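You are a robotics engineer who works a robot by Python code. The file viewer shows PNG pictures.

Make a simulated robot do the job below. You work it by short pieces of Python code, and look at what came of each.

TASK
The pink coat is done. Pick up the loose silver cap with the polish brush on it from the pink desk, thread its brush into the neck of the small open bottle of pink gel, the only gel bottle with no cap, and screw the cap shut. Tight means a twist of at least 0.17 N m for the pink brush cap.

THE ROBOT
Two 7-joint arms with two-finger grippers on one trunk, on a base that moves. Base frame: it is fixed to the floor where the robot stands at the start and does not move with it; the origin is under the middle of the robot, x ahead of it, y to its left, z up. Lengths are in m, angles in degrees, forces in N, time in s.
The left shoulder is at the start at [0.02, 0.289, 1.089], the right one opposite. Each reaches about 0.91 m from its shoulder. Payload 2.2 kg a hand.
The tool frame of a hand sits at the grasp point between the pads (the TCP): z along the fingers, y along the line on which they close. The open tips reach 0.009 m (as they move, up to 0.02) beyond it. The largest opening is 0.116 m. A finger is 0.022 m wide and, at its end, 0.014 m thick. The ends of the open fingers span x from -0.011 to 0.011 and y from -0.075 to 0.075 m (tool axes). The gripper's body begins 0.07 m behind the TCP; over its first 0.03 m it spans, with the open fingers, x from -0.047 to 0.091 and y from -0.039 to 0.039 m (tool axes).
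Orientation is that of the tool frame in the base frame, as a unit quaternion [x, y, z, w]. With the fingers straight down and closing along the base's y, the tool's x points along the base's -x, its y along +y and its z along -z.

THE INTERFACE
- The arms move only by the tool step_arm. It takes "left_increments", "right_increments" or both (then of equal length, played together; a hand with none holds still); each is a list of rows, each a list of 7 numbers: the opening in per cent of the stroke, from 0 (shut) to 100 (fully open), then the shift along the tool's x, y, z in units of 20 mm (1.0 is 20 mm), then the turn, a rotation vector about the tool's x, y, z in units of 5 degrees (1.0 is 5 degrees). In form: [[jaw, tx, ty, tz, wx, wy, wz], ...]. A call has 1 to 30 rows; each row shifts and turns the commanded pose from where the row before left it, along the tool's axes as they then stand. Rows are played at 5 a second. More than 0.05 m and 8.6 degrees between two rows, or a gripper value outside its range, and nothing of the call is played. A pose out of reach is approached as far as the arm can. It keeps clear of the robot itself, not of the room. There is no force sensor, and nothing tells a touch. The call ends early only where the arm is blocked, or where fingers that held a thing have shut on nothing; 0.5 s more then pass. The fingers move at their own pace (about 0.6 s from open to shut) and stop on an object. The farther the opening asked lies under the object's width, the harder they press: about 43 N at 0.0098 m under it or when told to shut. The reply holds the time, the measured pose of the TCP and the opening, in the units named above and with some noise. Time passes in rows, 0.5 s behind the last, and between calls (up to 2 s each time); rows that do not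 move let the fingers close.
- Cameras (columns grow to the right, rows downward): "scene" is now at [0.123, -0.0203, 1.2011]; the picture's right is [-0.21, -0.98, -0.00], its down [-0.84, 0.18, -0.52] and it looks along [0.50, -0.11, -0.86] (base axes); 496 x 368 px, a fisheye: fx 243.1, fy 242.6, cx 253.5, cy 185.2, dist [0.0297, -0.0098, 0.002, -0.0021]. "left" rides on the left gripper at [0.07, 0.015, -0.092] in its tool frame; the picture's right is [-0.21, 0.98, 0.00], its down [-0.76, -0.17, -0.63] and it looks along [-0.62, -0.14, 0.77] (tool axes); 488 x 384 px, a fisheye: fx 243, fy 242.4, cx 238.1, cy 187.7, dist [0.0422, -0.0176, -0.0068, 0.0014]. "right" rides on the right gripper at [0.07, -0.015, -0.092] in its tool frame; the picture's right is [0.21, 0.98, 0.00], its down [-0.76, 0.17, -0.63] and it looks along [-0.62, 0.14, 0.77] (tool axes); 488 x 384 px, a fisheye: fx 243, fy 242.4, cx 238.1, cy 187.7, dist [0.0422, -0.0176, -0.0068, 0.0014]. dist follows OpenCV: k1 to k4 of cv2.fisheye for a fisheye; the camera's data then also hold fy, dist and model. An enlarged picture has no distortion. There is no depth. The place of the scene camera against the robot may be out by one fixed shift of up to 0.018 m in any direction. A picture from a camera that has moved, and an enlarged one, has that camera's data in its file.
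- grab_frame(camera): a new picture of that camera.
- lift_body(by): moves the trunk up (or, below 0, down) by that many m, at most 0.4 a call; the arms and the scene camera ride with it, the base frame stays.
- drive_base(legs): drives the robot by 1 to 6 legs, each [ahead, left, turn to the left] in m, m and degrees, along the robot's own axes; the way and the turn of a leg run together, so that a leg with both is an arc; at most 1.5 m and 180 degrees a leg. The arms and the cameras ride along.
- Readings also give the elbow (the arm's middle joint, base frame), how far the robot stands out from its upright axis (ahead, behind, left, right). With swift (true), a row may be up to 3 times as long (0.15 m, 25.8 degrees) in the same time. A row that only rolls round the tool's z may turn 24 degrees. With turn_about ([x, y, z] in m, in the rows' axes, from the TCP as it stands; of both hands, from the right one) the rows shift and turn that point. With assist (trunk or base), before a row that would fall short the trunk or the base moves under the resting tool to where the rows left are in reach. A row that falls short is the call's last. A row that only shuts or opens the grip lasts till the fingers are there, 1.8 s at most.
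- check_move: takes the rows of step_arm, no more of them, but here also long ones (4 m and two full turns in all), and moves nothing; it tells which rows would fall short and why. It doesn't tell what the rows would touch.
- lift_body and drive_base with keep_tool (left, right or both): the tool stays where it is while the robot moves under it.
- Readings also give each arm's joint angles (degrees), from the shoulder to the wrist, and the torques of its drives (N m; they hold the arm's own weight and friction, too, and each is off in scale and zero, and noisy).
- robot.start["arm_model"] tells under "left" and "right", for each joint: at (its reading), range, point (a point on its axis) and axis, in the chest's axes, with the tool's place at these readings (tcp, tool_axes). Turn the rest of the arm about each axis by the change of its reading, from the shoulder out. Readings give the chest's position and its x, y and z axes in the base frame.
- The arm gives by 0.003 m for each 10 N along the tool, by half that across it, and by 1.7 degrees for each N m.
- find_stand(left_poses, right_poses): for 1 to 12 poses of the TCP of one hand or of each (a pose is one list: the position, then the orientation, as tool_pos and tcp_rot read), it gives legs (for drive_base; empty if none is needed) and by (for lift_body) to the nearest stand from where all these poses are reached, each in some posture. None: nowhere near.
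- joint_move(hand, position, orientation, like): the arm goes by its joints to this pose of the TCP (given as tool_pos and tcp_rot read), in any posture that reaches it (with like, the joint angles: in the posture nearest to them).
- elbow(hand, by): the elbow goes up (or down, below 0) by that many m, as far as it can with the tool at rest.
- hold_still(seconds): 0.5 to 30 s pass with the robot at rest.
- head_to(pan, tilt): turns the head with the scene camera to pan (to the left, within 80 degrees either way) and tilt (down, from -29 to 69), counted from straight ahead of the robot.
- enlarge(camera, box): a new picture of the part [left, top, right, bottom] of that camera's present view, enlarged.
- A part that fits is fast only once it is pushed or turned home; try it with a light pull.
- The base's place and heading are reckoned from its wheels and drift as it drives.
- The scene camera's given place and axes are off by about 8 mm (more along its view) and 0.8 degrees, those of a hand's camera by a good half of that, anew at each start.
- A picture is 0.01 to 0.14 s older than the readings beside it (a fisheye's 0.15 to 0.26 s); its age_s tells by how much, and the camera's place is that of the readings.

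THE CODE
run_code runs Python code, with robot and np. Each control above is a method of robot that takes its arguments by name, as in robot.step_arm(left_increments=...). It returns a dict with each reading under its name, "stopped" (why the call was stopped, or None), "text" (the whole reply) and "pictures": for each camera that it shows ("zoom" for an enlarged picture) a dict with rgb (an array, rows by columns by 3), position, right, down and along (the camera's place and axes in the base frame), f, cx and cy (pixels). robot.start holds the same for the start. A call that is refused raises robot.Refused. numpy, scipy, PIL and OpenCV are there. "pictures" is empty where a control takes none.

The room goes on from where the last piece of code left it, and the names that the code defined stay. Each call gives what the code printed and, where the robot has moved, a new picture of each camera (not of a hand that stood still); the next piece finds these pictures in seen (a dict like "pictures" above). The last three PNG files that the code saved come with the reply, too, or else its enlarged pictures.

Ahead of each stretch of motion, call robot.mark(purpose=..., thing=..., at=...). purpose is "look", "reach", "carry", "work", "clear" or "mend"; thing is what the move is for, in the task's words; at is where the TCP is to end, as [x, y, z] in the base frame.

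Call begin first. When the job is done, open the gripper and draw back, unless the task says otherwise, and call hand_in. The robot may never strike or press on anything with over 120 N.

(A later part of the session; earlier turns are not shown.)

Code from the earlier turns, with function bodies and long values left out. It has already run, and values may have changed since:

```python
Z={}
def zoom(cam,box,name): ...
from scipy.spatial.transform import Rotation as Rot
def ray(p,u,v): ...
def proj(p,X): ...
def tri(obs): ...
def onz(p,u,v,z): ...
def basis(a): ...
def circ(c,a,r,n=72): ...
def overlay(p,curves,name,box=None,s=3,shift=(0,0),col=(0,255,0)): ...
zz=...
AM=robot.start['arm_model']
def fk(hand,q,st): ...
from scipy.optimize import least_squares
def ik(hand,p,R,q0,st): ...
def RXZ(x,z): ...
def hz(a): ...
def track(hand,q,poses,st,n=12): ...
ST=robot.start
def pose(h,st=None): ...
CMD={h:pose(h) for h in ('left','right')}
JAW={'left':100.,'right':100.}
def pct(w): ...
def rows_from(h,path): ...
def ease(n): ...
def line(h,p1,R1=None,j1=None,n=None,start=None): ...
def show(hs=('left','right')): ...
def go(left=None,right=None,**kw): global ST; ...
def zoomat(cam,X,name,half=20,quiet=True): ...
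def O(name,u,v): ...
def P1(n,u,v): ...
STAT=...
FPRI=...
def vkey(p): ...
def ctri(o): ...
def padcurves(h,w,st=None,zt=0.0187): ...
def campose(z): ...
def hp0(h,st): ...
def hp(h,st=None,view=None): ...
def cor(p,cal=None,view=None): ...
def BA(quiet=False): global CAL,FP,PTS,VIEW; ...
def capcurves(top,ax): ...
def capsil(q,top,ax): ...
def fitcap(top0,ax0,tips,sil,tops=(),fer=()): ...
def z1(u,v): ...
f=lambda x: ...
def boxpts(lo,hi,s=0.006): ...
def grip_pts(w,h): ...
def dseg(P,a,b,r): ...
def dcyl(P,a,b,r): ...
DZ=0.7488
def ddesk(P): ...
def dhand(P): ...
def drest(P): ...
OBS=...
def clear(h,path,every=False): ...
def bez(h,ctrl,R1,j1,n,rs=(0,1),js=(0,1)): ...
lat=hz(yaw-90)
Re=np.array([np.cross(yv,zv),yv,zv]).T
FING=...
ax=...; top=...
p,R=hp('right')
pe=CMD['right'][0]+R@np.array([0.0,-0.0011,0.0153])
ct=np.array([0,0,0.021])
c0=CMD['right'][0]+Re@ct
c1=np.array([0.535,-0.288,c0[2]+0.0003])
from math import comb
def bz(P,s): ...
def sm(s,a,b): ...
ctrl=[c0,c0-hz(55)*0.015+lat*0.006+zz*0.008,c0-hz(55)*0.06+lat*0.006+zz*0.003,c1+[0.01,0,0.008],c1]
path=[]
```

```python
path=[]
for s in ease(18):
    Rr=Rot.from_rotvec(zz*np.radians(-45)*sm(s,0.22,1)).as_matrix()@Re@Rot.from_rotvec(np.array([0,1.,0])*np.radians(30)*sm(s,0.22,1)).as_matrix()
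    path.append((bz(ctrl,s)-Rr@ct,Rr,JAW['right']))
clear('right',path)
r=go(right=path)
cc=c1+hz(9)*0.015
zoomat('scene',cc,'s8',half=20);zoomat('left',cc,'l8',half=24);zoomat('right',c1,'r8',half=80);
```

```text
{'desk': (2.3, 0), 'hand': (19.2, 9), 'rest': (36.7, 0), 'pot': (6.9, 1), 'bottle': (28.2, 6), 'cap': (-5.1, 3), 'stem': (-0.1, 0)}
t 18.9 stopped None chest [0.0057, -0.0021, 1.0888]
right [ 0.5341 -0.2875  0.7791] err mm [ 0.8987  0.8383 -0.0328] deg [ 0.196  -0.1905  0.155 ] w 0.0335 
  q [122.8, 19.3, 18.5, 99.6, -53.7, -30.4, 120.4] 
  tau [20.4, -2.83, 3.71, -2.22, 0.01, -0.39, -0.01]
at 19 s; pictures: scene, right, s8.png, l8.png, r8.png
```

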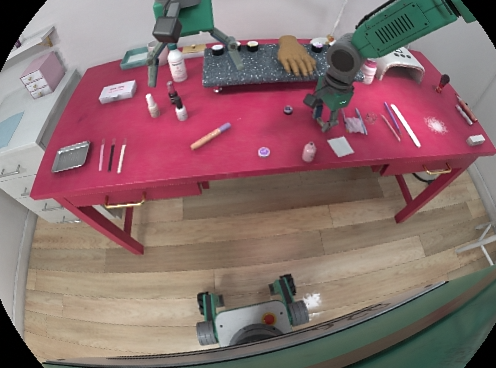

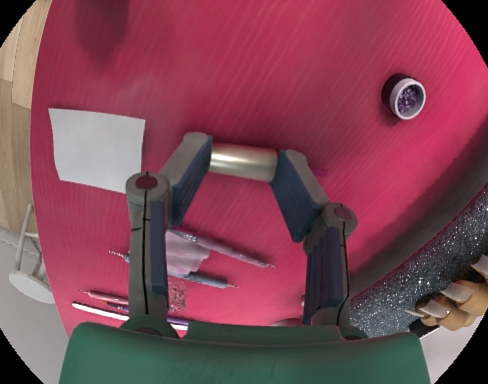

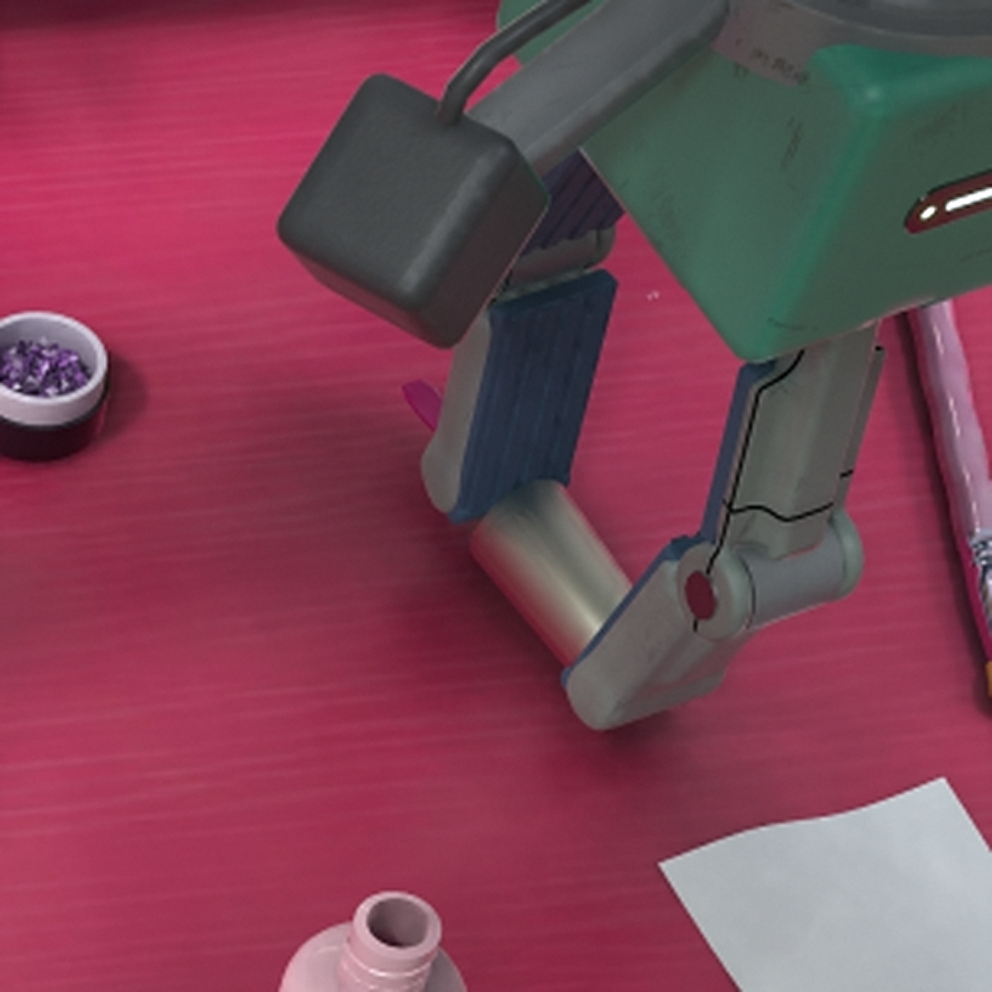

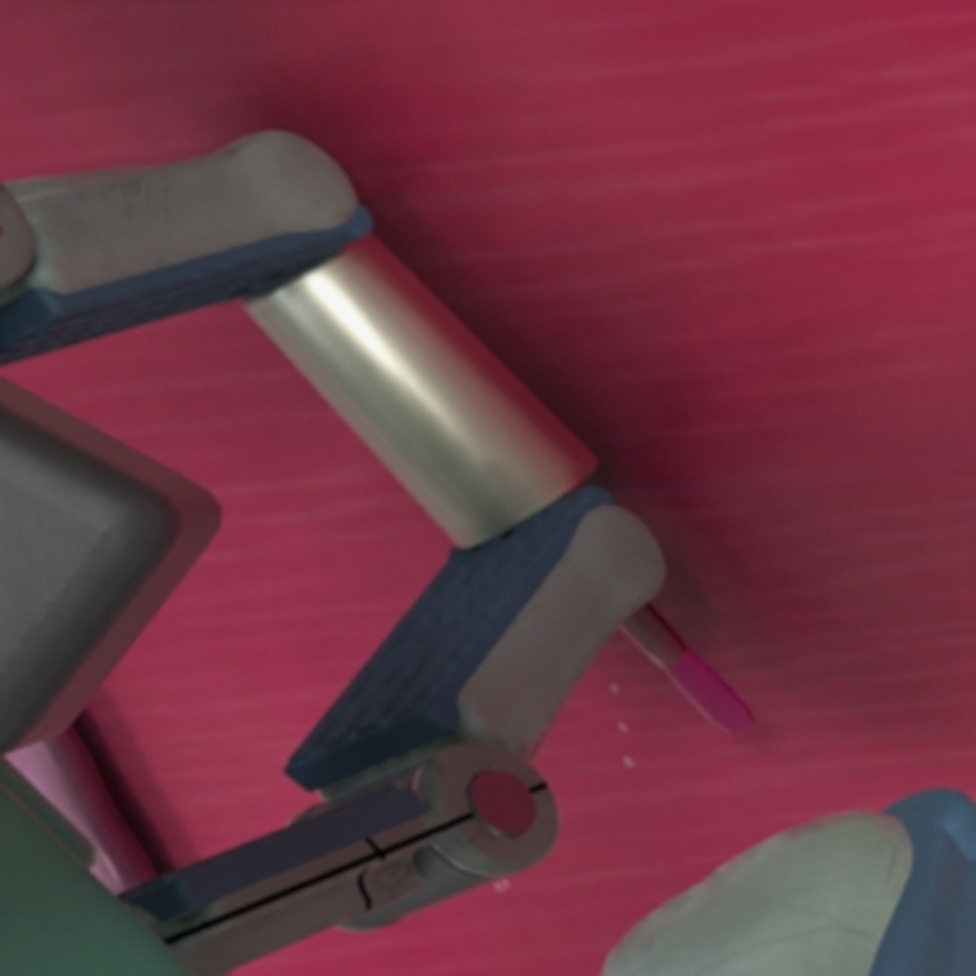

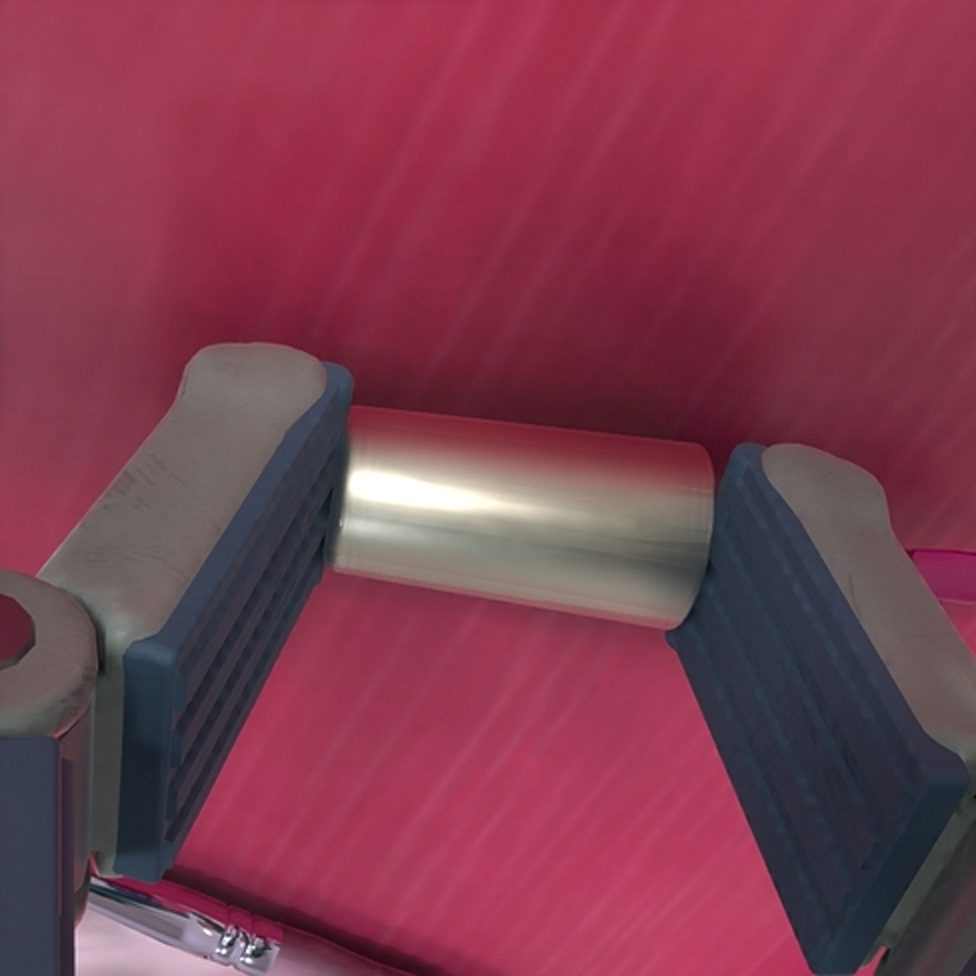

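```python
STAT['d1']+=[O('l8',615,688)];STAT['d2']+=[O('l8',622,727)];STAT['d3']+=[O('l8',629,762)];STAT['d4']+=[O('l8',502,885),O('s8',653,295)];STAT['neck']+=[O('s8',397,925)]
FING+=[('right','pin34',1,1,O('l8',502,802)),('right','pin34',1,-1,O('s8',700,596))]
FPRI['pin34']=([0.0122,0.0366,-0.0226],[0.0003,0.0004,0.0005])
BA(True)
a0=hz(9)+zz*0.04
top,ax=fitcap(c1-a0*0.017,a0,[O('s8',408,384),O('l8',743,724)],
 [O('r8',380,408),O('r8',680,441),O('r8',360,574),O('r8',650,627),O('r8',712,520),O('l8',390,250),O('l8',580,444),O('l8',260,320),O('l8',445,530),O('l8',560,497),O('s8',485,570),O('s8',555,655),O('s8',570,495),O('s8',625,572),O('s8',510,497)])
print(top,ax,'bottom of top end',top[2]-0.0076,'bottom of rim',top[2]+ax[2]*0.0338-0.009,PTS['d1'],hp('right')[0])
```

```text
captop ('scene', 3.9) [ 0.4336 -0.4892]
('top', 1, -1) ('scene', 3.9) [-0.6746  0.3866]
('tip114', 1, -1) ('left', 5.2) [-0.9385 -1.0223]
('tip114', 1, -1) ('scene', 5.2) [-0.8355  0.0318]
cost 104.63016611956344 263
scene [ -9.0823 -14.3302  -4.4275] [-0.9873  0.1583  0.4267] sd [0.7974 1.0042 1.0002]
left [ 2.5493 -0.8337  2.866 ] [-0.0505 -0.4129 -0.5643] sd [0.2548 0.3604 0.4329]
right [-2.0919 -1.3707  8.1272] [ 0.0735 -0.3738  0.3191] sd [0.1975 0.3013 0.3342]
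res mm [ 0.32 -0.01 -0.05  0.32 -0.32  0.04  0.24 -0.18 -0.02  0.06  0.43  0.24  0.05 -0.21  0.2  -0.09 -0.25 -0.32  0.22]
[ 0.5189 -0.2936  0.7556] [0.9738 0.2194 0.0604] bottom of top end 0.7480416896053427 bottom of rim 0.7486831693695738 [ 0.5823 -0.3011  0.7487] [ 0.533  -0.2877  0.7794]
at 19 s; pictures: none, as the robot has not moved
```

```python
yaw=np.degrees(np.arctan2(ax[1],ax[0]));print(yaw)
axg=hz(yaw)+zz*0.047;axg/=np.linalg.norm(axg)
def Rradial(axg):
    z=-zz-axg*(-zz@axg);return RXZ(-axg,z)
Rg=Rradial(axg)
pg=top+axg*0.015-Rg[:,2]*0.0135;pg[2]+=0.0007
p0,R0=CMD['right']
pre=pg+zz*0.018
rel=[(p0,R0,pct(0.036)),(p0,R0,pct(0.043))]
JAW['right']=pct(0.043)
path=rel+bez('right',[p0+zz*0.016,pre+zz*0.004,pre],Rg,pct(0.036),15,rs=(0.03,1),js=(0.6,1))
print(np.abs(np.array(rows_from('right',path))).max(0));clear('right',path)
robot.mark(purpose='mend',thing='silver cap with the polish brush',at=list(map(float,pre)))
r=go(right=path)
cc=top+ax*0.03
zoomat('scene',cc,'s9',half=20);zoomat('left',cc,'l9',half=24);zoomat('right',cc,'r9',half=60);
```

```text
12.699586319551132
[37.069   0.0113  0.013   0.1256  0.0323  0.0363  1.7321]
{'desk': (7.4, 1), 'hand': (38.8, 10), 'rest': (87.5, 7), 'pot': (50.4, 5), 'bottle': (59.7, 4), 'cap': (0.8, 0), 'stem': (1.3, 0)}
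Traceback (most recent call last):
  File "code38", line 15, in <module>
    r=go(right=path)
  File "code8", line 33, in go
    r=robot.step_arm(**{h+'_increments':rows_from(h,x) for h,x in P.items()},**kw)
Refused: row 7 steps farther than a row can; nothing moved
at 19 s; pictures: scene
```

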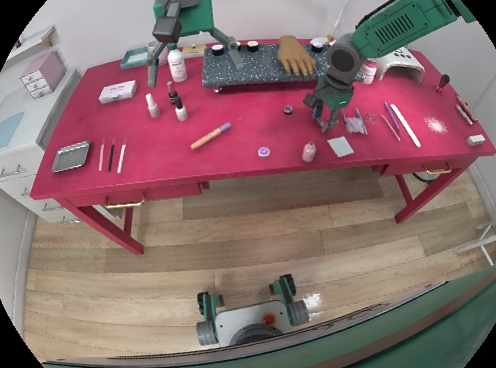

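```python
path=rel+bez('right',[p0+zz*0.016,pre+zz*0.004,pre],Rg,pct(0.036),16,rs=(0.03,1),js=(0.6,1))
r=go(right=path)
cc=top+ax*0.03
zoomat('scene',cc,'s9',half=20);zoomat('left',cc,'l9',half=24);zoomat('right',cc,'r9',half=66);
```

```text
t 23.3 stopped None chest [0.0052, -0.0017, 1.0884]
right [ 0.5313 -0.2907  0.7878] err mm [-1.5964 -0.26   -0.731 ] deg [0.2679 0.0697 0.0506] w 0.0337 
  q [116.8, 31.2, 34.1, 98.2, -69.1, -46.4, 35.3] 
  tau [22.28, -3.45, 7.38, -3.09, -0.05, -0.02, -0.01]
at 23 s; pictures: scene, right, s9.png, l9.png, r9.png
```

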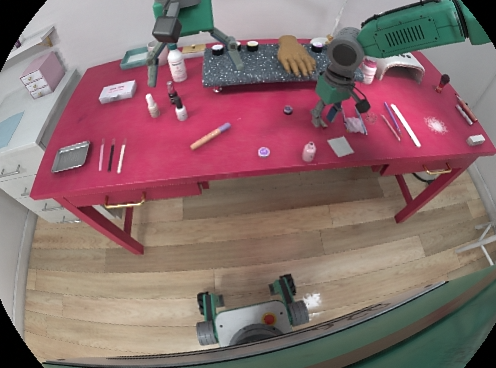

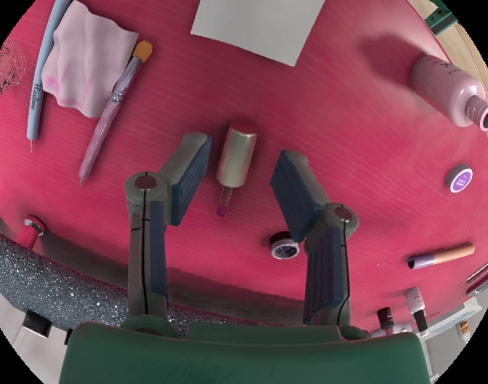

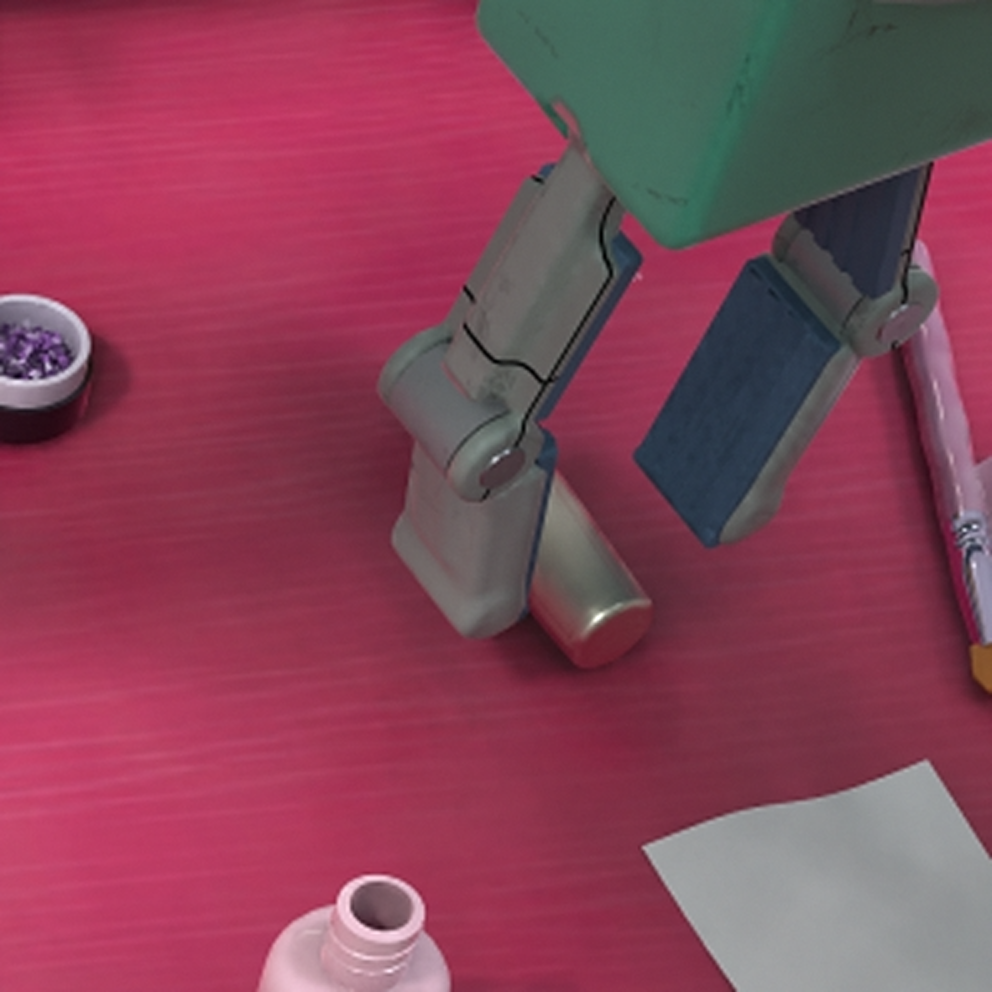

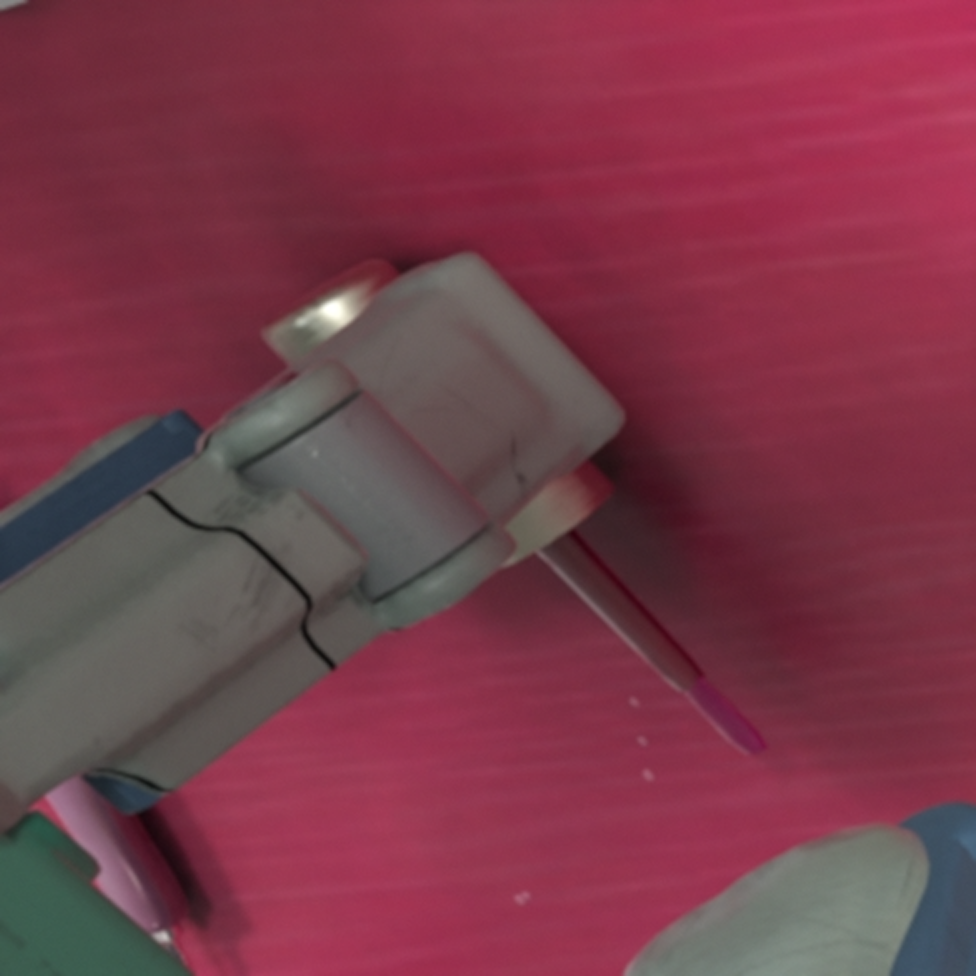

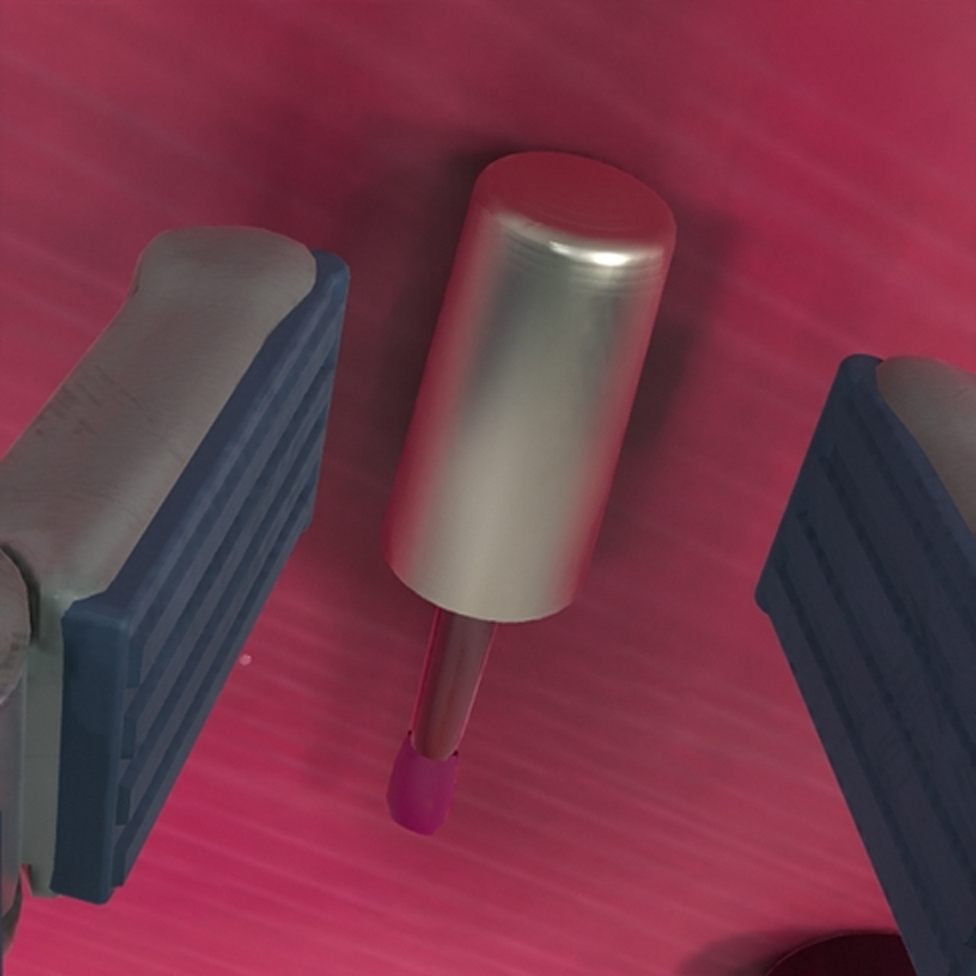

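```python
STAT['d1']+=[O('l9',634,701),O('r9',245,659)];STAT['d2']+=[O('l9',641,741)];STAT['d3']+=[O('l9',648,775)];STAT['d4']+=[O('l9',522,898)];STAT['neck']+=[O('s9',380,908)]
STAT['topC']=[O('r9',576,204),O('s9',612,637)];STAT['tipC']=[O('r9',414,829),O('l9',759,750)]
FING+=[('right','pin34',1,1,O('s9',502,466)),('right','pin34',1,-1,O('s9',902,323)),
('right','tip34',1,-1,O('r9',348,270)),('right','tip34',1,1,O('r9',843,360)),('right','tip34',-1,1,O('r9',755,600)),('right','tip34',-1,-1,O('s9',635,458)),('right','tip34',1,-1,O('s9',706,546)),('right','tip34',1,-1,O('l9',183,410))]
FPRI['tip34']=([0.0107,0.0174,0.0185],[0.0004,0.001,0.0006])
BA(True)
top,ax=fitcap(top,ax,STAT['tipC'],[O('r9',470,205),O('r9',388,520),O('r9',670,255),O('r9',588,575),O('r9',480,620),O('s9',570,487),O('s9',640,585),O('s9',545,628),O('l9',320,290),O('l9',565,535)],tops=STAT['topC'])
p,R=hp('right');print(p,top,ax)
print('top',R.T@(top-p),'rim',R.T@(top+ax*0.0338-p),'ax',R.T@ax,FP['tip34'],PTS['d1'])
```

```text
captop ('scene', 3.9) [ 0.4315 -0.4806]
('top', 1, -1) ('scene', 3.9) [-0.6829  0.3976]
('tip114', 1, -1) ('left', 5.2) [-0.9415 -1.0511]
('tip114', 1, -1) ('scene', 5.2) [-0.845   0.0315]
cost 110.91376540896916 293
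scene [ -8.7335 -13.8547  -4.3356] [-0.9505  0.1406  0.3897] sd [0.7575 0.9682 0.9571]
left [ 2.5353 -0.9087  2.9069] [-0.0533 -0.405  -0.5844] sd [0.2481 0.3456 0.4173]
right [-2.0794 -1.5197  8.1819] [ 0.0448 -0.3747  0.2821] sd [0.1958 0.2836 0.3145]
res mm [ 0.05 -0.22 -0.12  0.01  0.29 -0.41  0.59 -0.06 -0.02  0.15  0.17  0.11  0.27 -0.03 -0.09  0.14 -0.71 -0.01]
[ 0.5318 -0.2904  0.7874] [ 0.5205 -0.2947  0.7563] [0.9782 0.2041 0.0375]
top [ 0.0134 -0.0019  0.0304] rim [-0.0204 -0.0024  0.0308] ax [-0.9998 -0.0151  0.0093] [0.0106 0.0174 0.0187] [ 0.5824 -0.3012  0.7486]
at 23 s; pictures: none, as the robot has not moved
```

```python
pg=CMD['right'][0]+R@np.array([-0.0008,-0.0021,0.0175])
robot.mark(purpose='reach',thing='silver cap with the polish brush',at=list(map(float,pg)))
path=line('right',pg,Rg,pct(0.023),n=4)+[(pg,Rg,pct(0.017)),(pg,Rg,pct(0.0122))]
r=go(right=path)
zoomat('scene',cc,'s10',half=20);zoomat('left',cc,'l10',half=24);zoomat('right',cc,'r10',half=66);
```

```text
t 24.9 stopped None chest [0.0051, -0.0035, 1.0879]
right [ 0.5356 -0.2925  0.7707] err mm [ 0.6827 -0.4577 -0.3768] deg [ 0.053  -0.0694  0.0449] w 0.0159 
  q [114.8, 30.2, 33.4, 96.7, -69.6, -44.8, 35.3] 
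  tau [19.74, -3.38, 7.04, -2.62, 0.15, 0.29, -0.07]
at 25 s; pictures: scene, right, s10.png, l10.png, r10.png
```

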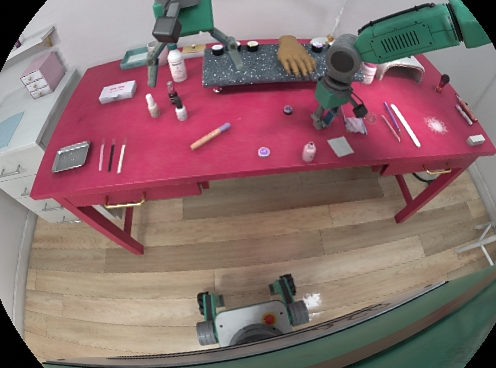

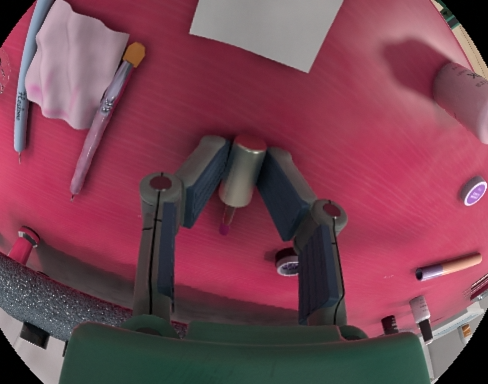

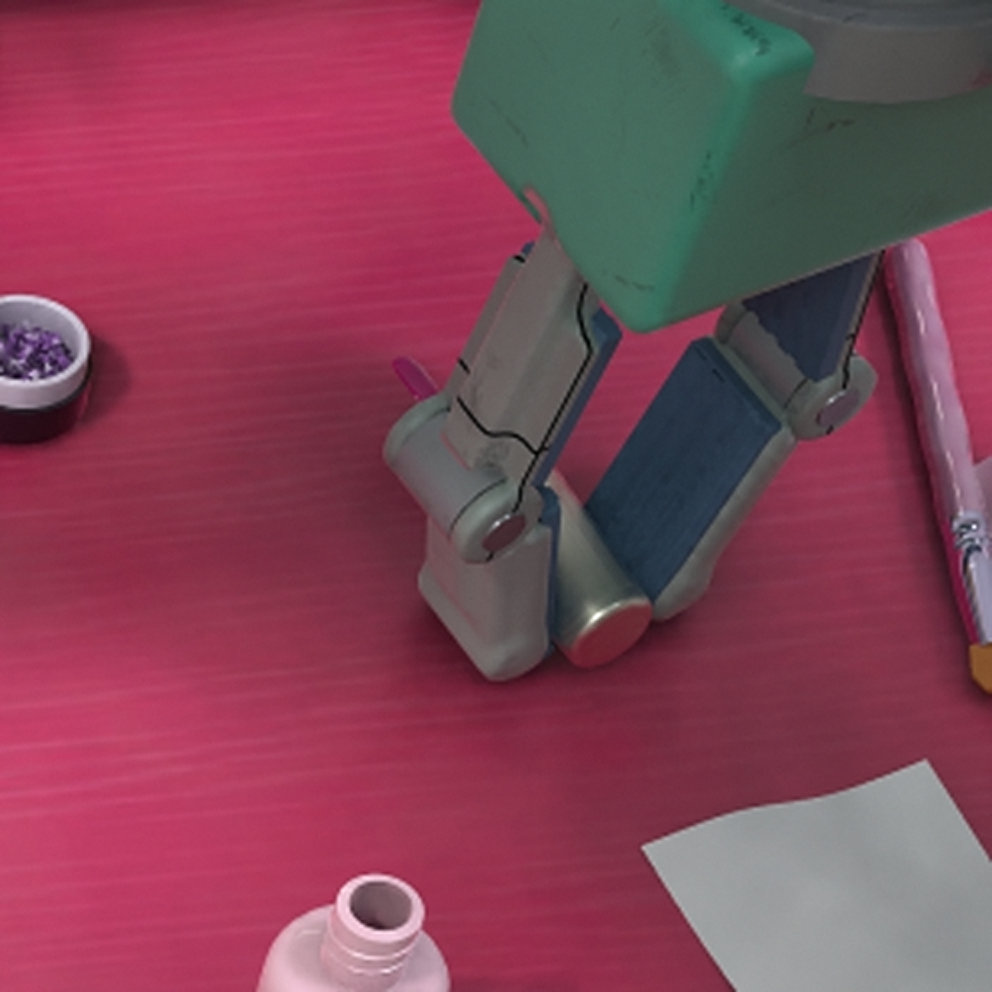

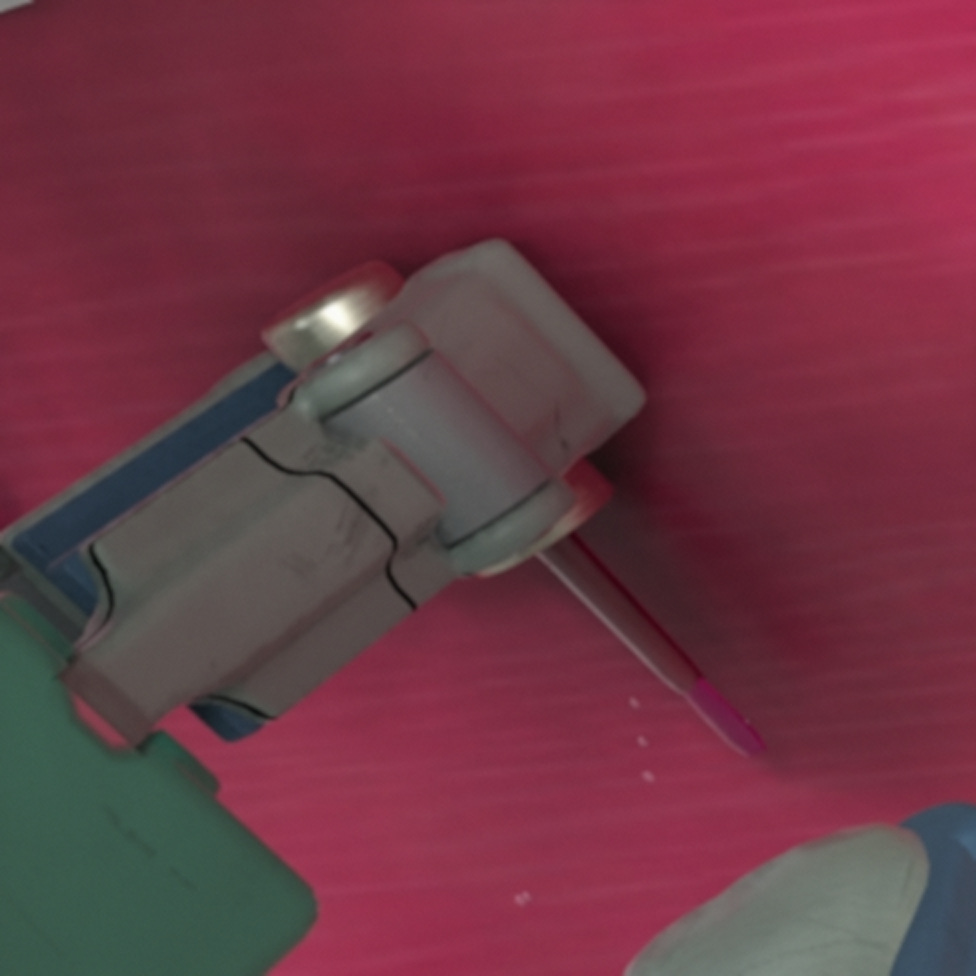

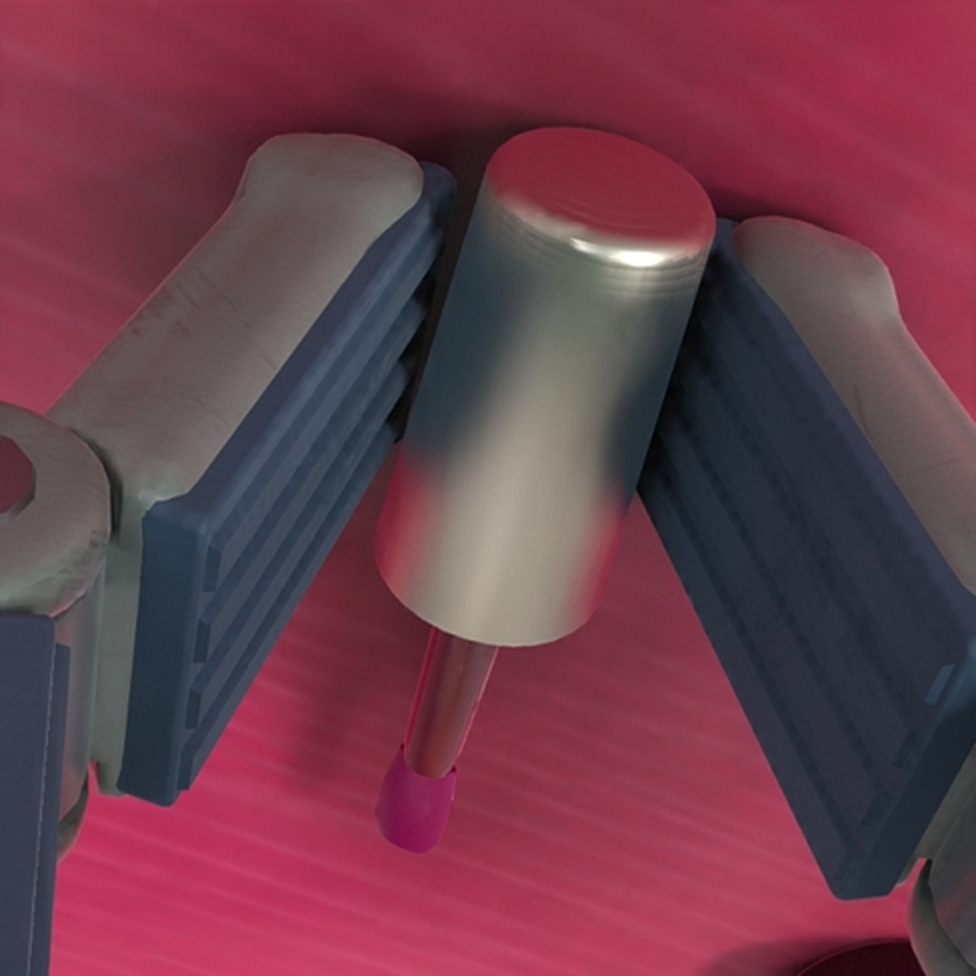

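```python
STAT['topC']+=[O('r10',601,189),O('s10',612,636)];STAT['tipC']+=[O('r10',407,847),O('l10',758,751)];STAT['neck']+=[O('s10',380,908)];STAT['d1']+=[O('l10',634,702)]
FING+=[('right','pin16',1,1,O('s10',504,533)),('right','pin16',1,-1,O('s10',840,408))]
FPRI['pin16']=([0.0122,0.0315,-0.0226],[0.0003,0.001,0.0005])
BA(True)
p,R=hp('right');topT=R.T@(PTS['topC']-p);tipT=R.T@(PTS['tipC']-p);print(p,topT,tipT,PTS['neck'])
neck=PTS['neck']
aR=65;Rh=RXZ(zz,hz(aR))
ph=neck+zz*0.018-Rh@tipT
p0=CMD['right'][0]
pathR=bez('right',[p0+zz*0.12,ph+[0.03,-0.05,0.04],ph],Rh,JAW['right'],30,rs=(0.06,1))
OBS.pop('cap');OBS.pop('stem')
clear('right',pathR)
print('brush',min(OBS['bottle']((q+Q@tipT)[None])[0] for q,Q,_ in pathR),min(dhand((q+Q@tipT)[None])[0] for q,Q,_ in pathR))
def maxrow(h,path):
    A=np.array(rows_from(h,path));print('max step',np.linalg.norm(A[:,1:4],axis=1).max()*0.02,'max turn',np.linalg.norm(A[:,4:],axis=1).max()*5)
def trackp(h,path,step=3):
    q=np.array(ST[h+'_joint angles'])
    for i,(a,B,_) in enumerate(path):
        q,e=ik(h,a,B,q,ST)
        if i%step==step-1 or i==len(path)-1: print(i,np.round(q),round(e,1),fk(h,q,ST)[2][[3,5]].ravel())
maxrow('right',pathR);trackp('right',pathR)
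print(robot.check_move(right_increments=rows_from('right',pathR))['text'])
aL=-38;RL=RXZ(-zz,hz(aL));bc=np.array([neck[0],neck[1],0.7685])
pL=bc-hz(aL)*0.009;preL=pL-hz(aL)*0.035+zz*0.004
q0=CMD['left'][0]
pathL=bez('left',[q0+[-0.06,-0.05,-0.08],preL-hz(aL)*0.03+zz*0.04,preL],RL,pct(0.05),30)
clear('left',pathL);clear('left',[(pL,RL,pct(0.05))]);maxrow('left',pathL);trackp('left',pathL)
print(robot.check_move(left_increments=rows_from('left',pathL),right_increments=rows_from('right',pathR))['text'])
from scipy.spatial import cKDTree
def between(pl,pr):
    o=[]
    for (a,A,ja),(b,B,jb) in zip(pl,pr):
        P=np.vstack(grip_pts(ja*0.00116,'left'))@A.T+a;Q=np.vstack(grip_pts(jb*0.00116,'right'))@B.T+b
        o.append(cKDTree(P).query(Q)[0].min())
    print('hand to hand mm',np.round(np.array(o)*1000))
between(pathL,pathR)
```

```text
captop ('scene', 3.9) [ 0.4301 -0.4822]
('top', 1, -1) ('scene', 3.9) [-0.6797  0.3993]
('tip114', 1, -1) ('left', 5.2) [-0.9433 -1.068 ]
('tip114', 1, -1) ('scene', 5.2) [-0.8454  0.0407]
cost 113.0211891758681 309
scene [ -8.6987 -13.8463  -4.1956] [-0.933   0.1375  0.3801] sd [0.7513 0.9537 0.9356]
left [ 2.508  -0.9274  2.917 ] [-0.0746 -0.3938 -0.5925] sd [0.2439 0.3384 0.4102]
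right [-2.0779 -1.538   8.1846] [ 0.0289 -0.3742  0.2748] sd [0.1954 0.2746 0.3061]
[ 0.5348 -0.2921  0.7701] [0.0142 0.0005 0.0137] [-0.0531 -0.0006  0.0137] [ 0.4419 -0.2156  0.8004]
{'desk': (3.2, 0), 'hand': (43.0, 0), 'rest': (83.2, 0), 'pot': (67.7, 0), 'bottle': (60.1, 29)}
brush 0.017999999999999905 0.051779964455066343
max step 0.011518390581940983 max turn 6.929617495410156
2 [115.  30.  34.  96. -69. -46.  34.] 0.0 [ 0.3243 -0.4595  1.2033  0.5252 -0.2941  0.9884]
5 [116.  34.  37.  95. -62. -50.  32.] 0.0 [ 0.3137 -0.4762  1.205   0.5345 -0.3084  1.0128]
8 [115.  40.  42.  91. -48. -58.  31.] 0.0 [ 0.2967 -0.5074  1.1913  0.5512 -0.3496  1.0356]
11 [113.  46.  46.  89. -35. -61.  35.] 0.0 [ 0.2774 -0.5364  1.1741  0.5509 -0.3933  1.0379]
14 [111.  53.  49.  92. -23. -60.  41.] 0.0 [ 0.2529 -0.5651  1.1537  0.5316 -0.4293  1.0202]
17 [107.  60.  50.  97. -12. -55.  45.] 0.0 [ 0.2229 -0.592   1.1294  0.4952 -0.4518  0.9877]
20 [101.  66.  53. 105.   1. -45.  46.] 0.0 [ 0.1907 -0.6134  1.1015  0.4458 -0.4562  0.9462]
23 [ 90.  71.  59. 112.  19. -36.  38.] 0.0 [ 0.1652 -0.6254  1.0726  0.3939 -0.4423  0.9052]
26 [ 80.  72.  65. 117.  35. -32.  27.] 0.0 [ 0.154  -0.6284  1.0523  0.3607 -0.4246  0.8802]
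29 [ 76.  73.  67. 118.  43. -31.  21.] 0.0 [ 0.1512 -0.6285  1.0443  0.3488 -0.4165  0.8715]
every row is in reach
{'desk': (12.7, 29), 'hand': (203.0, 29), 'rest': (238.4, 29), 'pot': (152.1, 29), 'bottle': (21.4, 29)}
{'desk': (7.0, 0), 'hand': (172.1, 0), 'rest': (208.7, 0), 'pot': (120.1, 0), 'bottle': (12.3, 0)}
max step 0.016980465864011692 max turn 4.332281063254404
2 [146. -12.  35.  91. -14. -54.  43.] 0.0 [0.2384 0.1967 1.3687 0.4603 0.0014 1.2058]
5 [150. -14.  36.  98. -16. -41.  45.] 0.0 [ 0.2204  0.1841  1.3775  0.4235 -0.0031  1.1836]
8 [155. -21.  36. 108. -18. -20.  50.] 0.0 [ 0.1875  0.1408  1.3796  0.3689 -0.0127  1.1401]
11 [ 148.  -20.   44.  115. -101.  -20.  129.] 0.0 [ 0.2193  0.1419  1.3596  0.3177 -0.0252  1.0834]
14 [ 135.  -21.   48.  117. -133.  -43.  151.] 0.0 [ 0.2712  0.1359  1.3086  0.277  -0.0378  1.0193]
17 [ 120.  -23.   48.  115. -149.  -64.  153.] 0.0 [ 0.3147  0.1237  1.2332  0.2486 -0.0493  0.9511]
20 [ 104.  -23.   46.  110. -164.  -79.  145.] 4.0 [ 0.3436  0.1244  1.1461  0.2337 -0.0611  0.8864]
23 [  98.  -23.   48.  104. -164.  -80.  136.] 41.5 [ 0.3474  0.1237  1.1127  0.2332 -0.0845  0.8728]
26 [  96.  -23.   48.  102. -164.  -80.  133.] 65.0 [ 0.3479  0.1236  1.104   0.2378 -0.0916  0.8685]
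29 [  96.  -23.   48.  102. -164.  -80.  131.] 73.3 [ 0.348   0.1236  1.1023  0.2399 -0.0932  0.8673]
left hand would fall short: row 21, 22, 23, 24, 25, 26, 27 (row 21: the arm would meet the robot's body; short by 0.005 m and 2.0 degrees; another posture of the arm reaches the last pose; with assist the robot looks for a place from which the rows are in reach)
hand to hand mm [177. 176. 175. 173. 175. 177. 177. 181. 175. 171. 163. 155. 141. 131. 122. 112. 100.  92.  87.  83.  79.  77.  76.  75.  74.  74.  71.  68.  67.  66.]
at 25 s; pictures: scene
```

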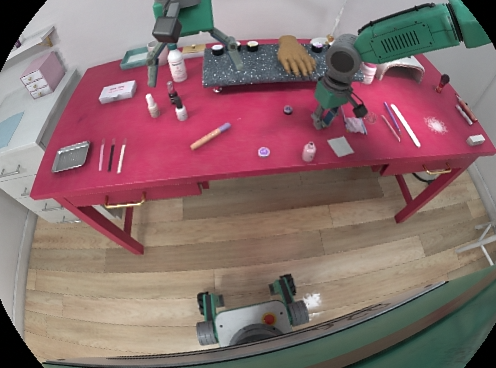

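```python
for aL_ in(-38,-48):
  for tilt in (0,12):
    zv=hz(aL_)*np.cos(np.radians(tilt))-zz*np.sin(np.radians(tilt));RL_=RXZ(-zz,zv);pL_=bc-zv*0.009;pre_=pL_-zv*0.035+zz*0.004
    for seed in([70,0,40,80,0,50,40],[90,10,60,80,-30,40,80],[60,-10,30,80,0,30,30]):
        q,e=ik('left',pL_,RL_,np.array(seed,float),ST);print(aL_,tilt,np.round(q),round(e,1),fk('left',q,ST)[2][3])
    pl=bez('left',[q0+[-0.06,-0.05,-0.08],pre_-zv*0.03+zz*0.04,pre_],RL_,pct(0.05),30)
    clear('left',pl+[(pL_,RL_,pct(0.05))])
    c=robot.check_move(left_increments=rows_from('left',pl));print(c['text'])
print(c.keys())
```

```text
-38 0 [ 83. -23.  38.  88. -16.  83. -41.] 0.0 [0.3434 0.1273 1.0231]
-38 0 [ 83. -23.  38.  88. -16.  83. -41.] 0.0 [0.3434 0.1273 1.0231]
-38 0 [ 83. -23.  38.  88. -16.  83. -41.] 0.0 [0.3434 0.1273 1.0231]
{'desk': (7.0, 30), 'hand': (172.1, 30), 'rest': (208.7, 30), 'pot': (120.1, 30), 'bottle': (12.3, 30)}
left hand would fall short: row 21, 22, 23, 24, 25, 26, 27 (row 21: the arm would meet the robot's body; short by 0.005 m and 2.0 degrees; another posture of the arm reaches the last pose; with assist the robot looks for a place from which the rows are in reach)
-38 12 [ 90. -23.  41.  93.  -3.  74. -43.] 0.0 [0.3487 0.1261 1.0662]
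-38 12 [ 90. -23.  41.  93.  -3.  74. -43.] 0.0 [0.3487 0.1261 1.0662]
-38 12 [ 90. -23.  41.  93.  -3.  74. -43.] 0.0 [0.3487 0.1261 1.0662]
{'desk': (6.7, 30), 'hand': (171.1, 30), 'rest': (207.1, 30), 'pot': (119.4, 30), 'bottle': (12.0, 30)}
left hand would fall short: row 23, 24, 25, 26, 27 (row 23: joint 2, 5 at its end (1 is at the shoulder); short by 0.004 m and 1.0 degrees; another posture of the arm reaches the last pose; with assist the robot looks for a place from which the rows are in reach)
-48 0 [ 87. -23.  33.  89. -22.  77. -32.] 0.0 [0.3483 0.1294 1.0467]
-48 0 [ 87. -23.  33.  89. -22.  77. -32.] 0.0 [0.3483 0.1294 1.0468]
-48 0 [ 87. -23.  33.  89. -22.  77. -32.] 0.0 [0.3483 0.1294 1.0467]
{'desk': (7.0, 30), 'hand': (167.1, 30), 'rest': (204.5, 30), 'pot': (115.6, 30), 'bottle': (12.3, 30)}
left hand would fall short: row 20, 21, 22, 23, 24, 25, 26, 27 (row 20: joint 5 at its end (1 is at the shoulder); short by 0.013 m and 4.0 degrees; another posture of the arm reaches the last pose; with assist the robot looks for a place from which the rows are in reach)
-48 12 [ 95. -23.  36.  94. -12.  67. -34.] 0.0 [0.3504 0.1281 1.0905]
-48 12 [ 95. -23.  36.  94. -12.  67. -34.] 0.0 [0.3505 0.1281 1.0905]
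-48 12 [ 95. -23.  36.  94. -12.  67. -34.] 0.0 [0.3504 0.1281 1.0905]
{'desk': (6.7, 30), 'hand': (166.3, 30), 'rest': (203.1, 30), 'pot': (115.1, 30), 'bottle': (12.0, 30)}
left hand would fall short: row 21, 22, 23, 24, 25, 26, 27 (row 21: joint 5 at its end (1 is at the shoulder); short by 0.003 m and 1.0 degrees; another posture of the arm reaches the last pose; with assist the robot looks for a place from which the rows are in reach)
dict_keys(['stopped', 'text', 'left hand would fall short', 'pictures'])
at 25 s; pictures: scene
```

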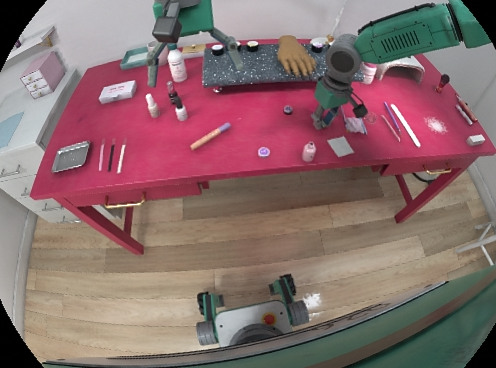

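```python
def ikfix(hand,p,R,q0,j,val):
    rg=np.array(AM[hand]['range'],float)
    def f(q):
        a,B,_=fk(hand,q,ST);return np.r_[(a-p)*1000,np.degrees(Rot.from_matrix(B@R.T).as_rotvec())*3,(q[j]-val)]
    r=least_squares(f,np.clip(q0,rg[:,0]+.1,rg[:,1]-.1),bounds=(rg[:,0],rg[:,1]));return r.x,np.linalg.norm(r.fun)
aL=-45;RL=RXZ(-zz,hz(aL));pL=bc-hz(aL)*0.009;preL=pL-hz(aL)*0.04+zz*0.006
qs=np.array(ST['left_joint angles']);q=np.array([85,-23,35,88,-20,80,-35.])
for j2 in(-20,-12,-4,4,12):
    q,e=ikfix('left',preL,RL,q,1,j2);print(np.round(q),round(e,2),fk('left',q,ST)[2][3])
    a0,B0,_=fk('left',qs,ST);dp=CMD['left'][0]-a0;dr=Rot.from_matrix(CMD['left'][1]@B0.T).as_rotvec()
    pl=[]
    for s in ease(30):
        a,B,_=fk('left',qs+(q-qs)*s,ST);pl.append((a+dp*(1-s),Rot.from_rotvec(dr*(1-s)).as_matrix()@Rot.from_matrix(B).as_matrix(),100+(pct(0.05)-100)*s))
    clear('left',pl);print(np.array([x[0] for x in pl[::5]]).round(3).tolist())
    print(robot.check_move(left_increments=rows_from('left',pl))['text'])
```

```text
[ 87. -20.  36.  97. -22.  85. -38.] 0.0 [0.3554 0.1458 1.0438]
{'desk': (-0.2, 18), 'hand': (137.6, 17), 'rest': (136.6, 13), 'pot': (75.8, 17), 'bottle': (-13.0, 19)}
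[[0.475, 0.002, 1.003], [0.494, -0.033, 0.951], [0.51, -0.104, 0.861], [0.496, -0.163, 0.802], [0.46, -0.193, 0.777], [0.419, -0.187, 0.774]]
every row is in reach
[ 80. -12.  44.  97. -29.  80. -48.] 0.0 [0.3636 0.1906 1.0042]
{'desk': (1.0, 18), 'hand': (138.1, 16), 'rest': (145.1, 12), 'pot': (79.4, 16), 'bottle': (-6.9, 17)}
[[0.475, 0.002, 1.003], [0.492, -0.033, 0.95], [0.501, -0.108, 0.859], [0.482, -0.171, 0.803], [0.449, -0.199, 0.78], [0.417, -0.189, 0.775]]
every row is in reach
[ 71.  -4.  54.  97. -37.  73. -59.] 0.0 [0.3563 0.2368 0.9514]
{'desk': (8.8, 18), 'hand': (144.8, 16), 'rest': (159.8, 11), 'pot': (89.6, 15), 'bottle': (4.5, 22)}
[[0.475, 0.002, 1.003], [0.487, -0.035, 0.947], [0.486, -0.115, 0.855], [0.461, -0.182, 0.802], [0.433, -0.209, 0.784], [0.413, -0.192, 0.777]]
every row is in reach
[ 56.   4.  70.  97. -46.  60. -74.] 0.0 [0.3169 0.2834 0.8738]
{'desk': (13.6, 29), 'hand': (167.4, 14), 'rest': (186.1, 9), 'pot': (117.7, 13), 'bottle': (-12.5, 20)}
[[0.474, 0.002, 1.003], [0.477, -0.04, 0.941], [0.453, -0.131, 0.847], [0.418, -0.205, 0.805], [0.405, -0.228, 0.796], [0.407, -0.197, 0.782]]
every row is in reach
[ 37.   7.  90.  98. -53.  45. -90.] 4.69 [0.2427 0.3032 0.7985]
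{'desk': (13.7, 29), 'hand': (187.3, 23), 'rest': (213.3, 7), 'pot': (149.3, 26), 'bottle': (-5.1, 24)}
[[0.474, 0.001, 1.002], [0.461, -0.048, 0.933], [0.403, -0.155, 0.84], [0.356, -0.239, 0.821], [0.368, -0.254, 0.823], [0.401, -0.203, 0.791]]
every row is in reach
at 25 s; pictures: scene
```

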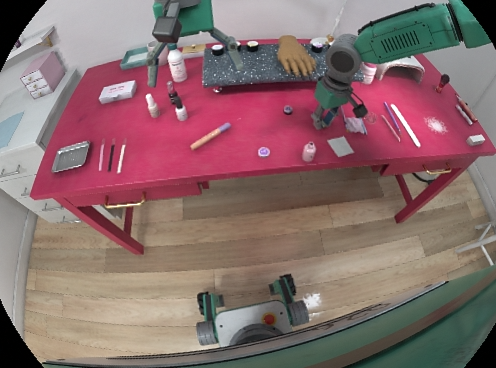

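```python
aL=-42;RL=RXZ(-zz,hz(aL));pL=bc-hz(aL)*0.009;preL=pL-hz(aL)*0.034+zz*0.004
qe,e=ikfix('left',preL,RL,np.array([80,-12,44,97,-29,80,-48.]),1,-12)
qm,e2=ikfix('left',preL-hz(aL)*0.075+zz*0.05,RL,qe,1,-12);print(qe,e,qm,e2)
pathL=[]
for s in ease(30):
    a,B,_=fk('left',bz([qs,qs+(qm-qs)*0.4,qs+(qm-qs)*0.9,qe],s),ST);pathL.append((a+dp*(1-s),Rot.from_rotvec(dr*(1-s)).as_matrix()@Rot.from_matrix(B).as_matrix(),100+(pct(0.05)-100)*s))
pathL[-1]=(preL,RL,pct(0.05))
clear('left',pathL);print(np.array([x[0] for x in pathL[::3]]).round(3));maxrow('left',pathL)
between(pathL,pathR)
print(robot.check_move(left_increments=rows_from('left',pathL),right_increments=rows_from('right',pathR))['text'])
```

```text
[ 77.0398 -12.      46.1083  95.6058 -28.446   80.5963 -51.2667] 2.010680351088267e-12 [ 86.4276 -12.      43.1092 115.118  -23.5084  95.0663 -51.103 ] 1.4632115488784488e-13
{'desk': (11.6, 29), 'hand': (164.8, 14), 'rest': (169.7, 9), 'pot': (113.8, 13), 'bottle': (17.6, 19)}
[[ 0.475  0.002  1.002]
 [ 0.481 -0.017  0.972]
 [ 0.487 -0.057  0.913]
 [ 0.477 -0.112  0.851]
 [ 0.454 -0.156  0.815]
 [ 0.431 -0.182  0.801]
 [ 0.413 -0.19   0.797]
 [ 0.404 -0.188  0.792]
 [ 0.405 -0.186  0.783]
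 [ 0.409 -0.186  0.775]]
max step 0.029165555664686177 max turn 7.4847723752053685
hand to hand mm [175. 172. 166. 158. 153. 148. 141. 129. 117. 112. 102.  98.  99.  97.  95.  94.  94.  94.  92.  88.  85.  82.  79.  75.  73.  73.  71.  69.  68.  68.]
every row is in reach
at 25 s; pictures: scene
```

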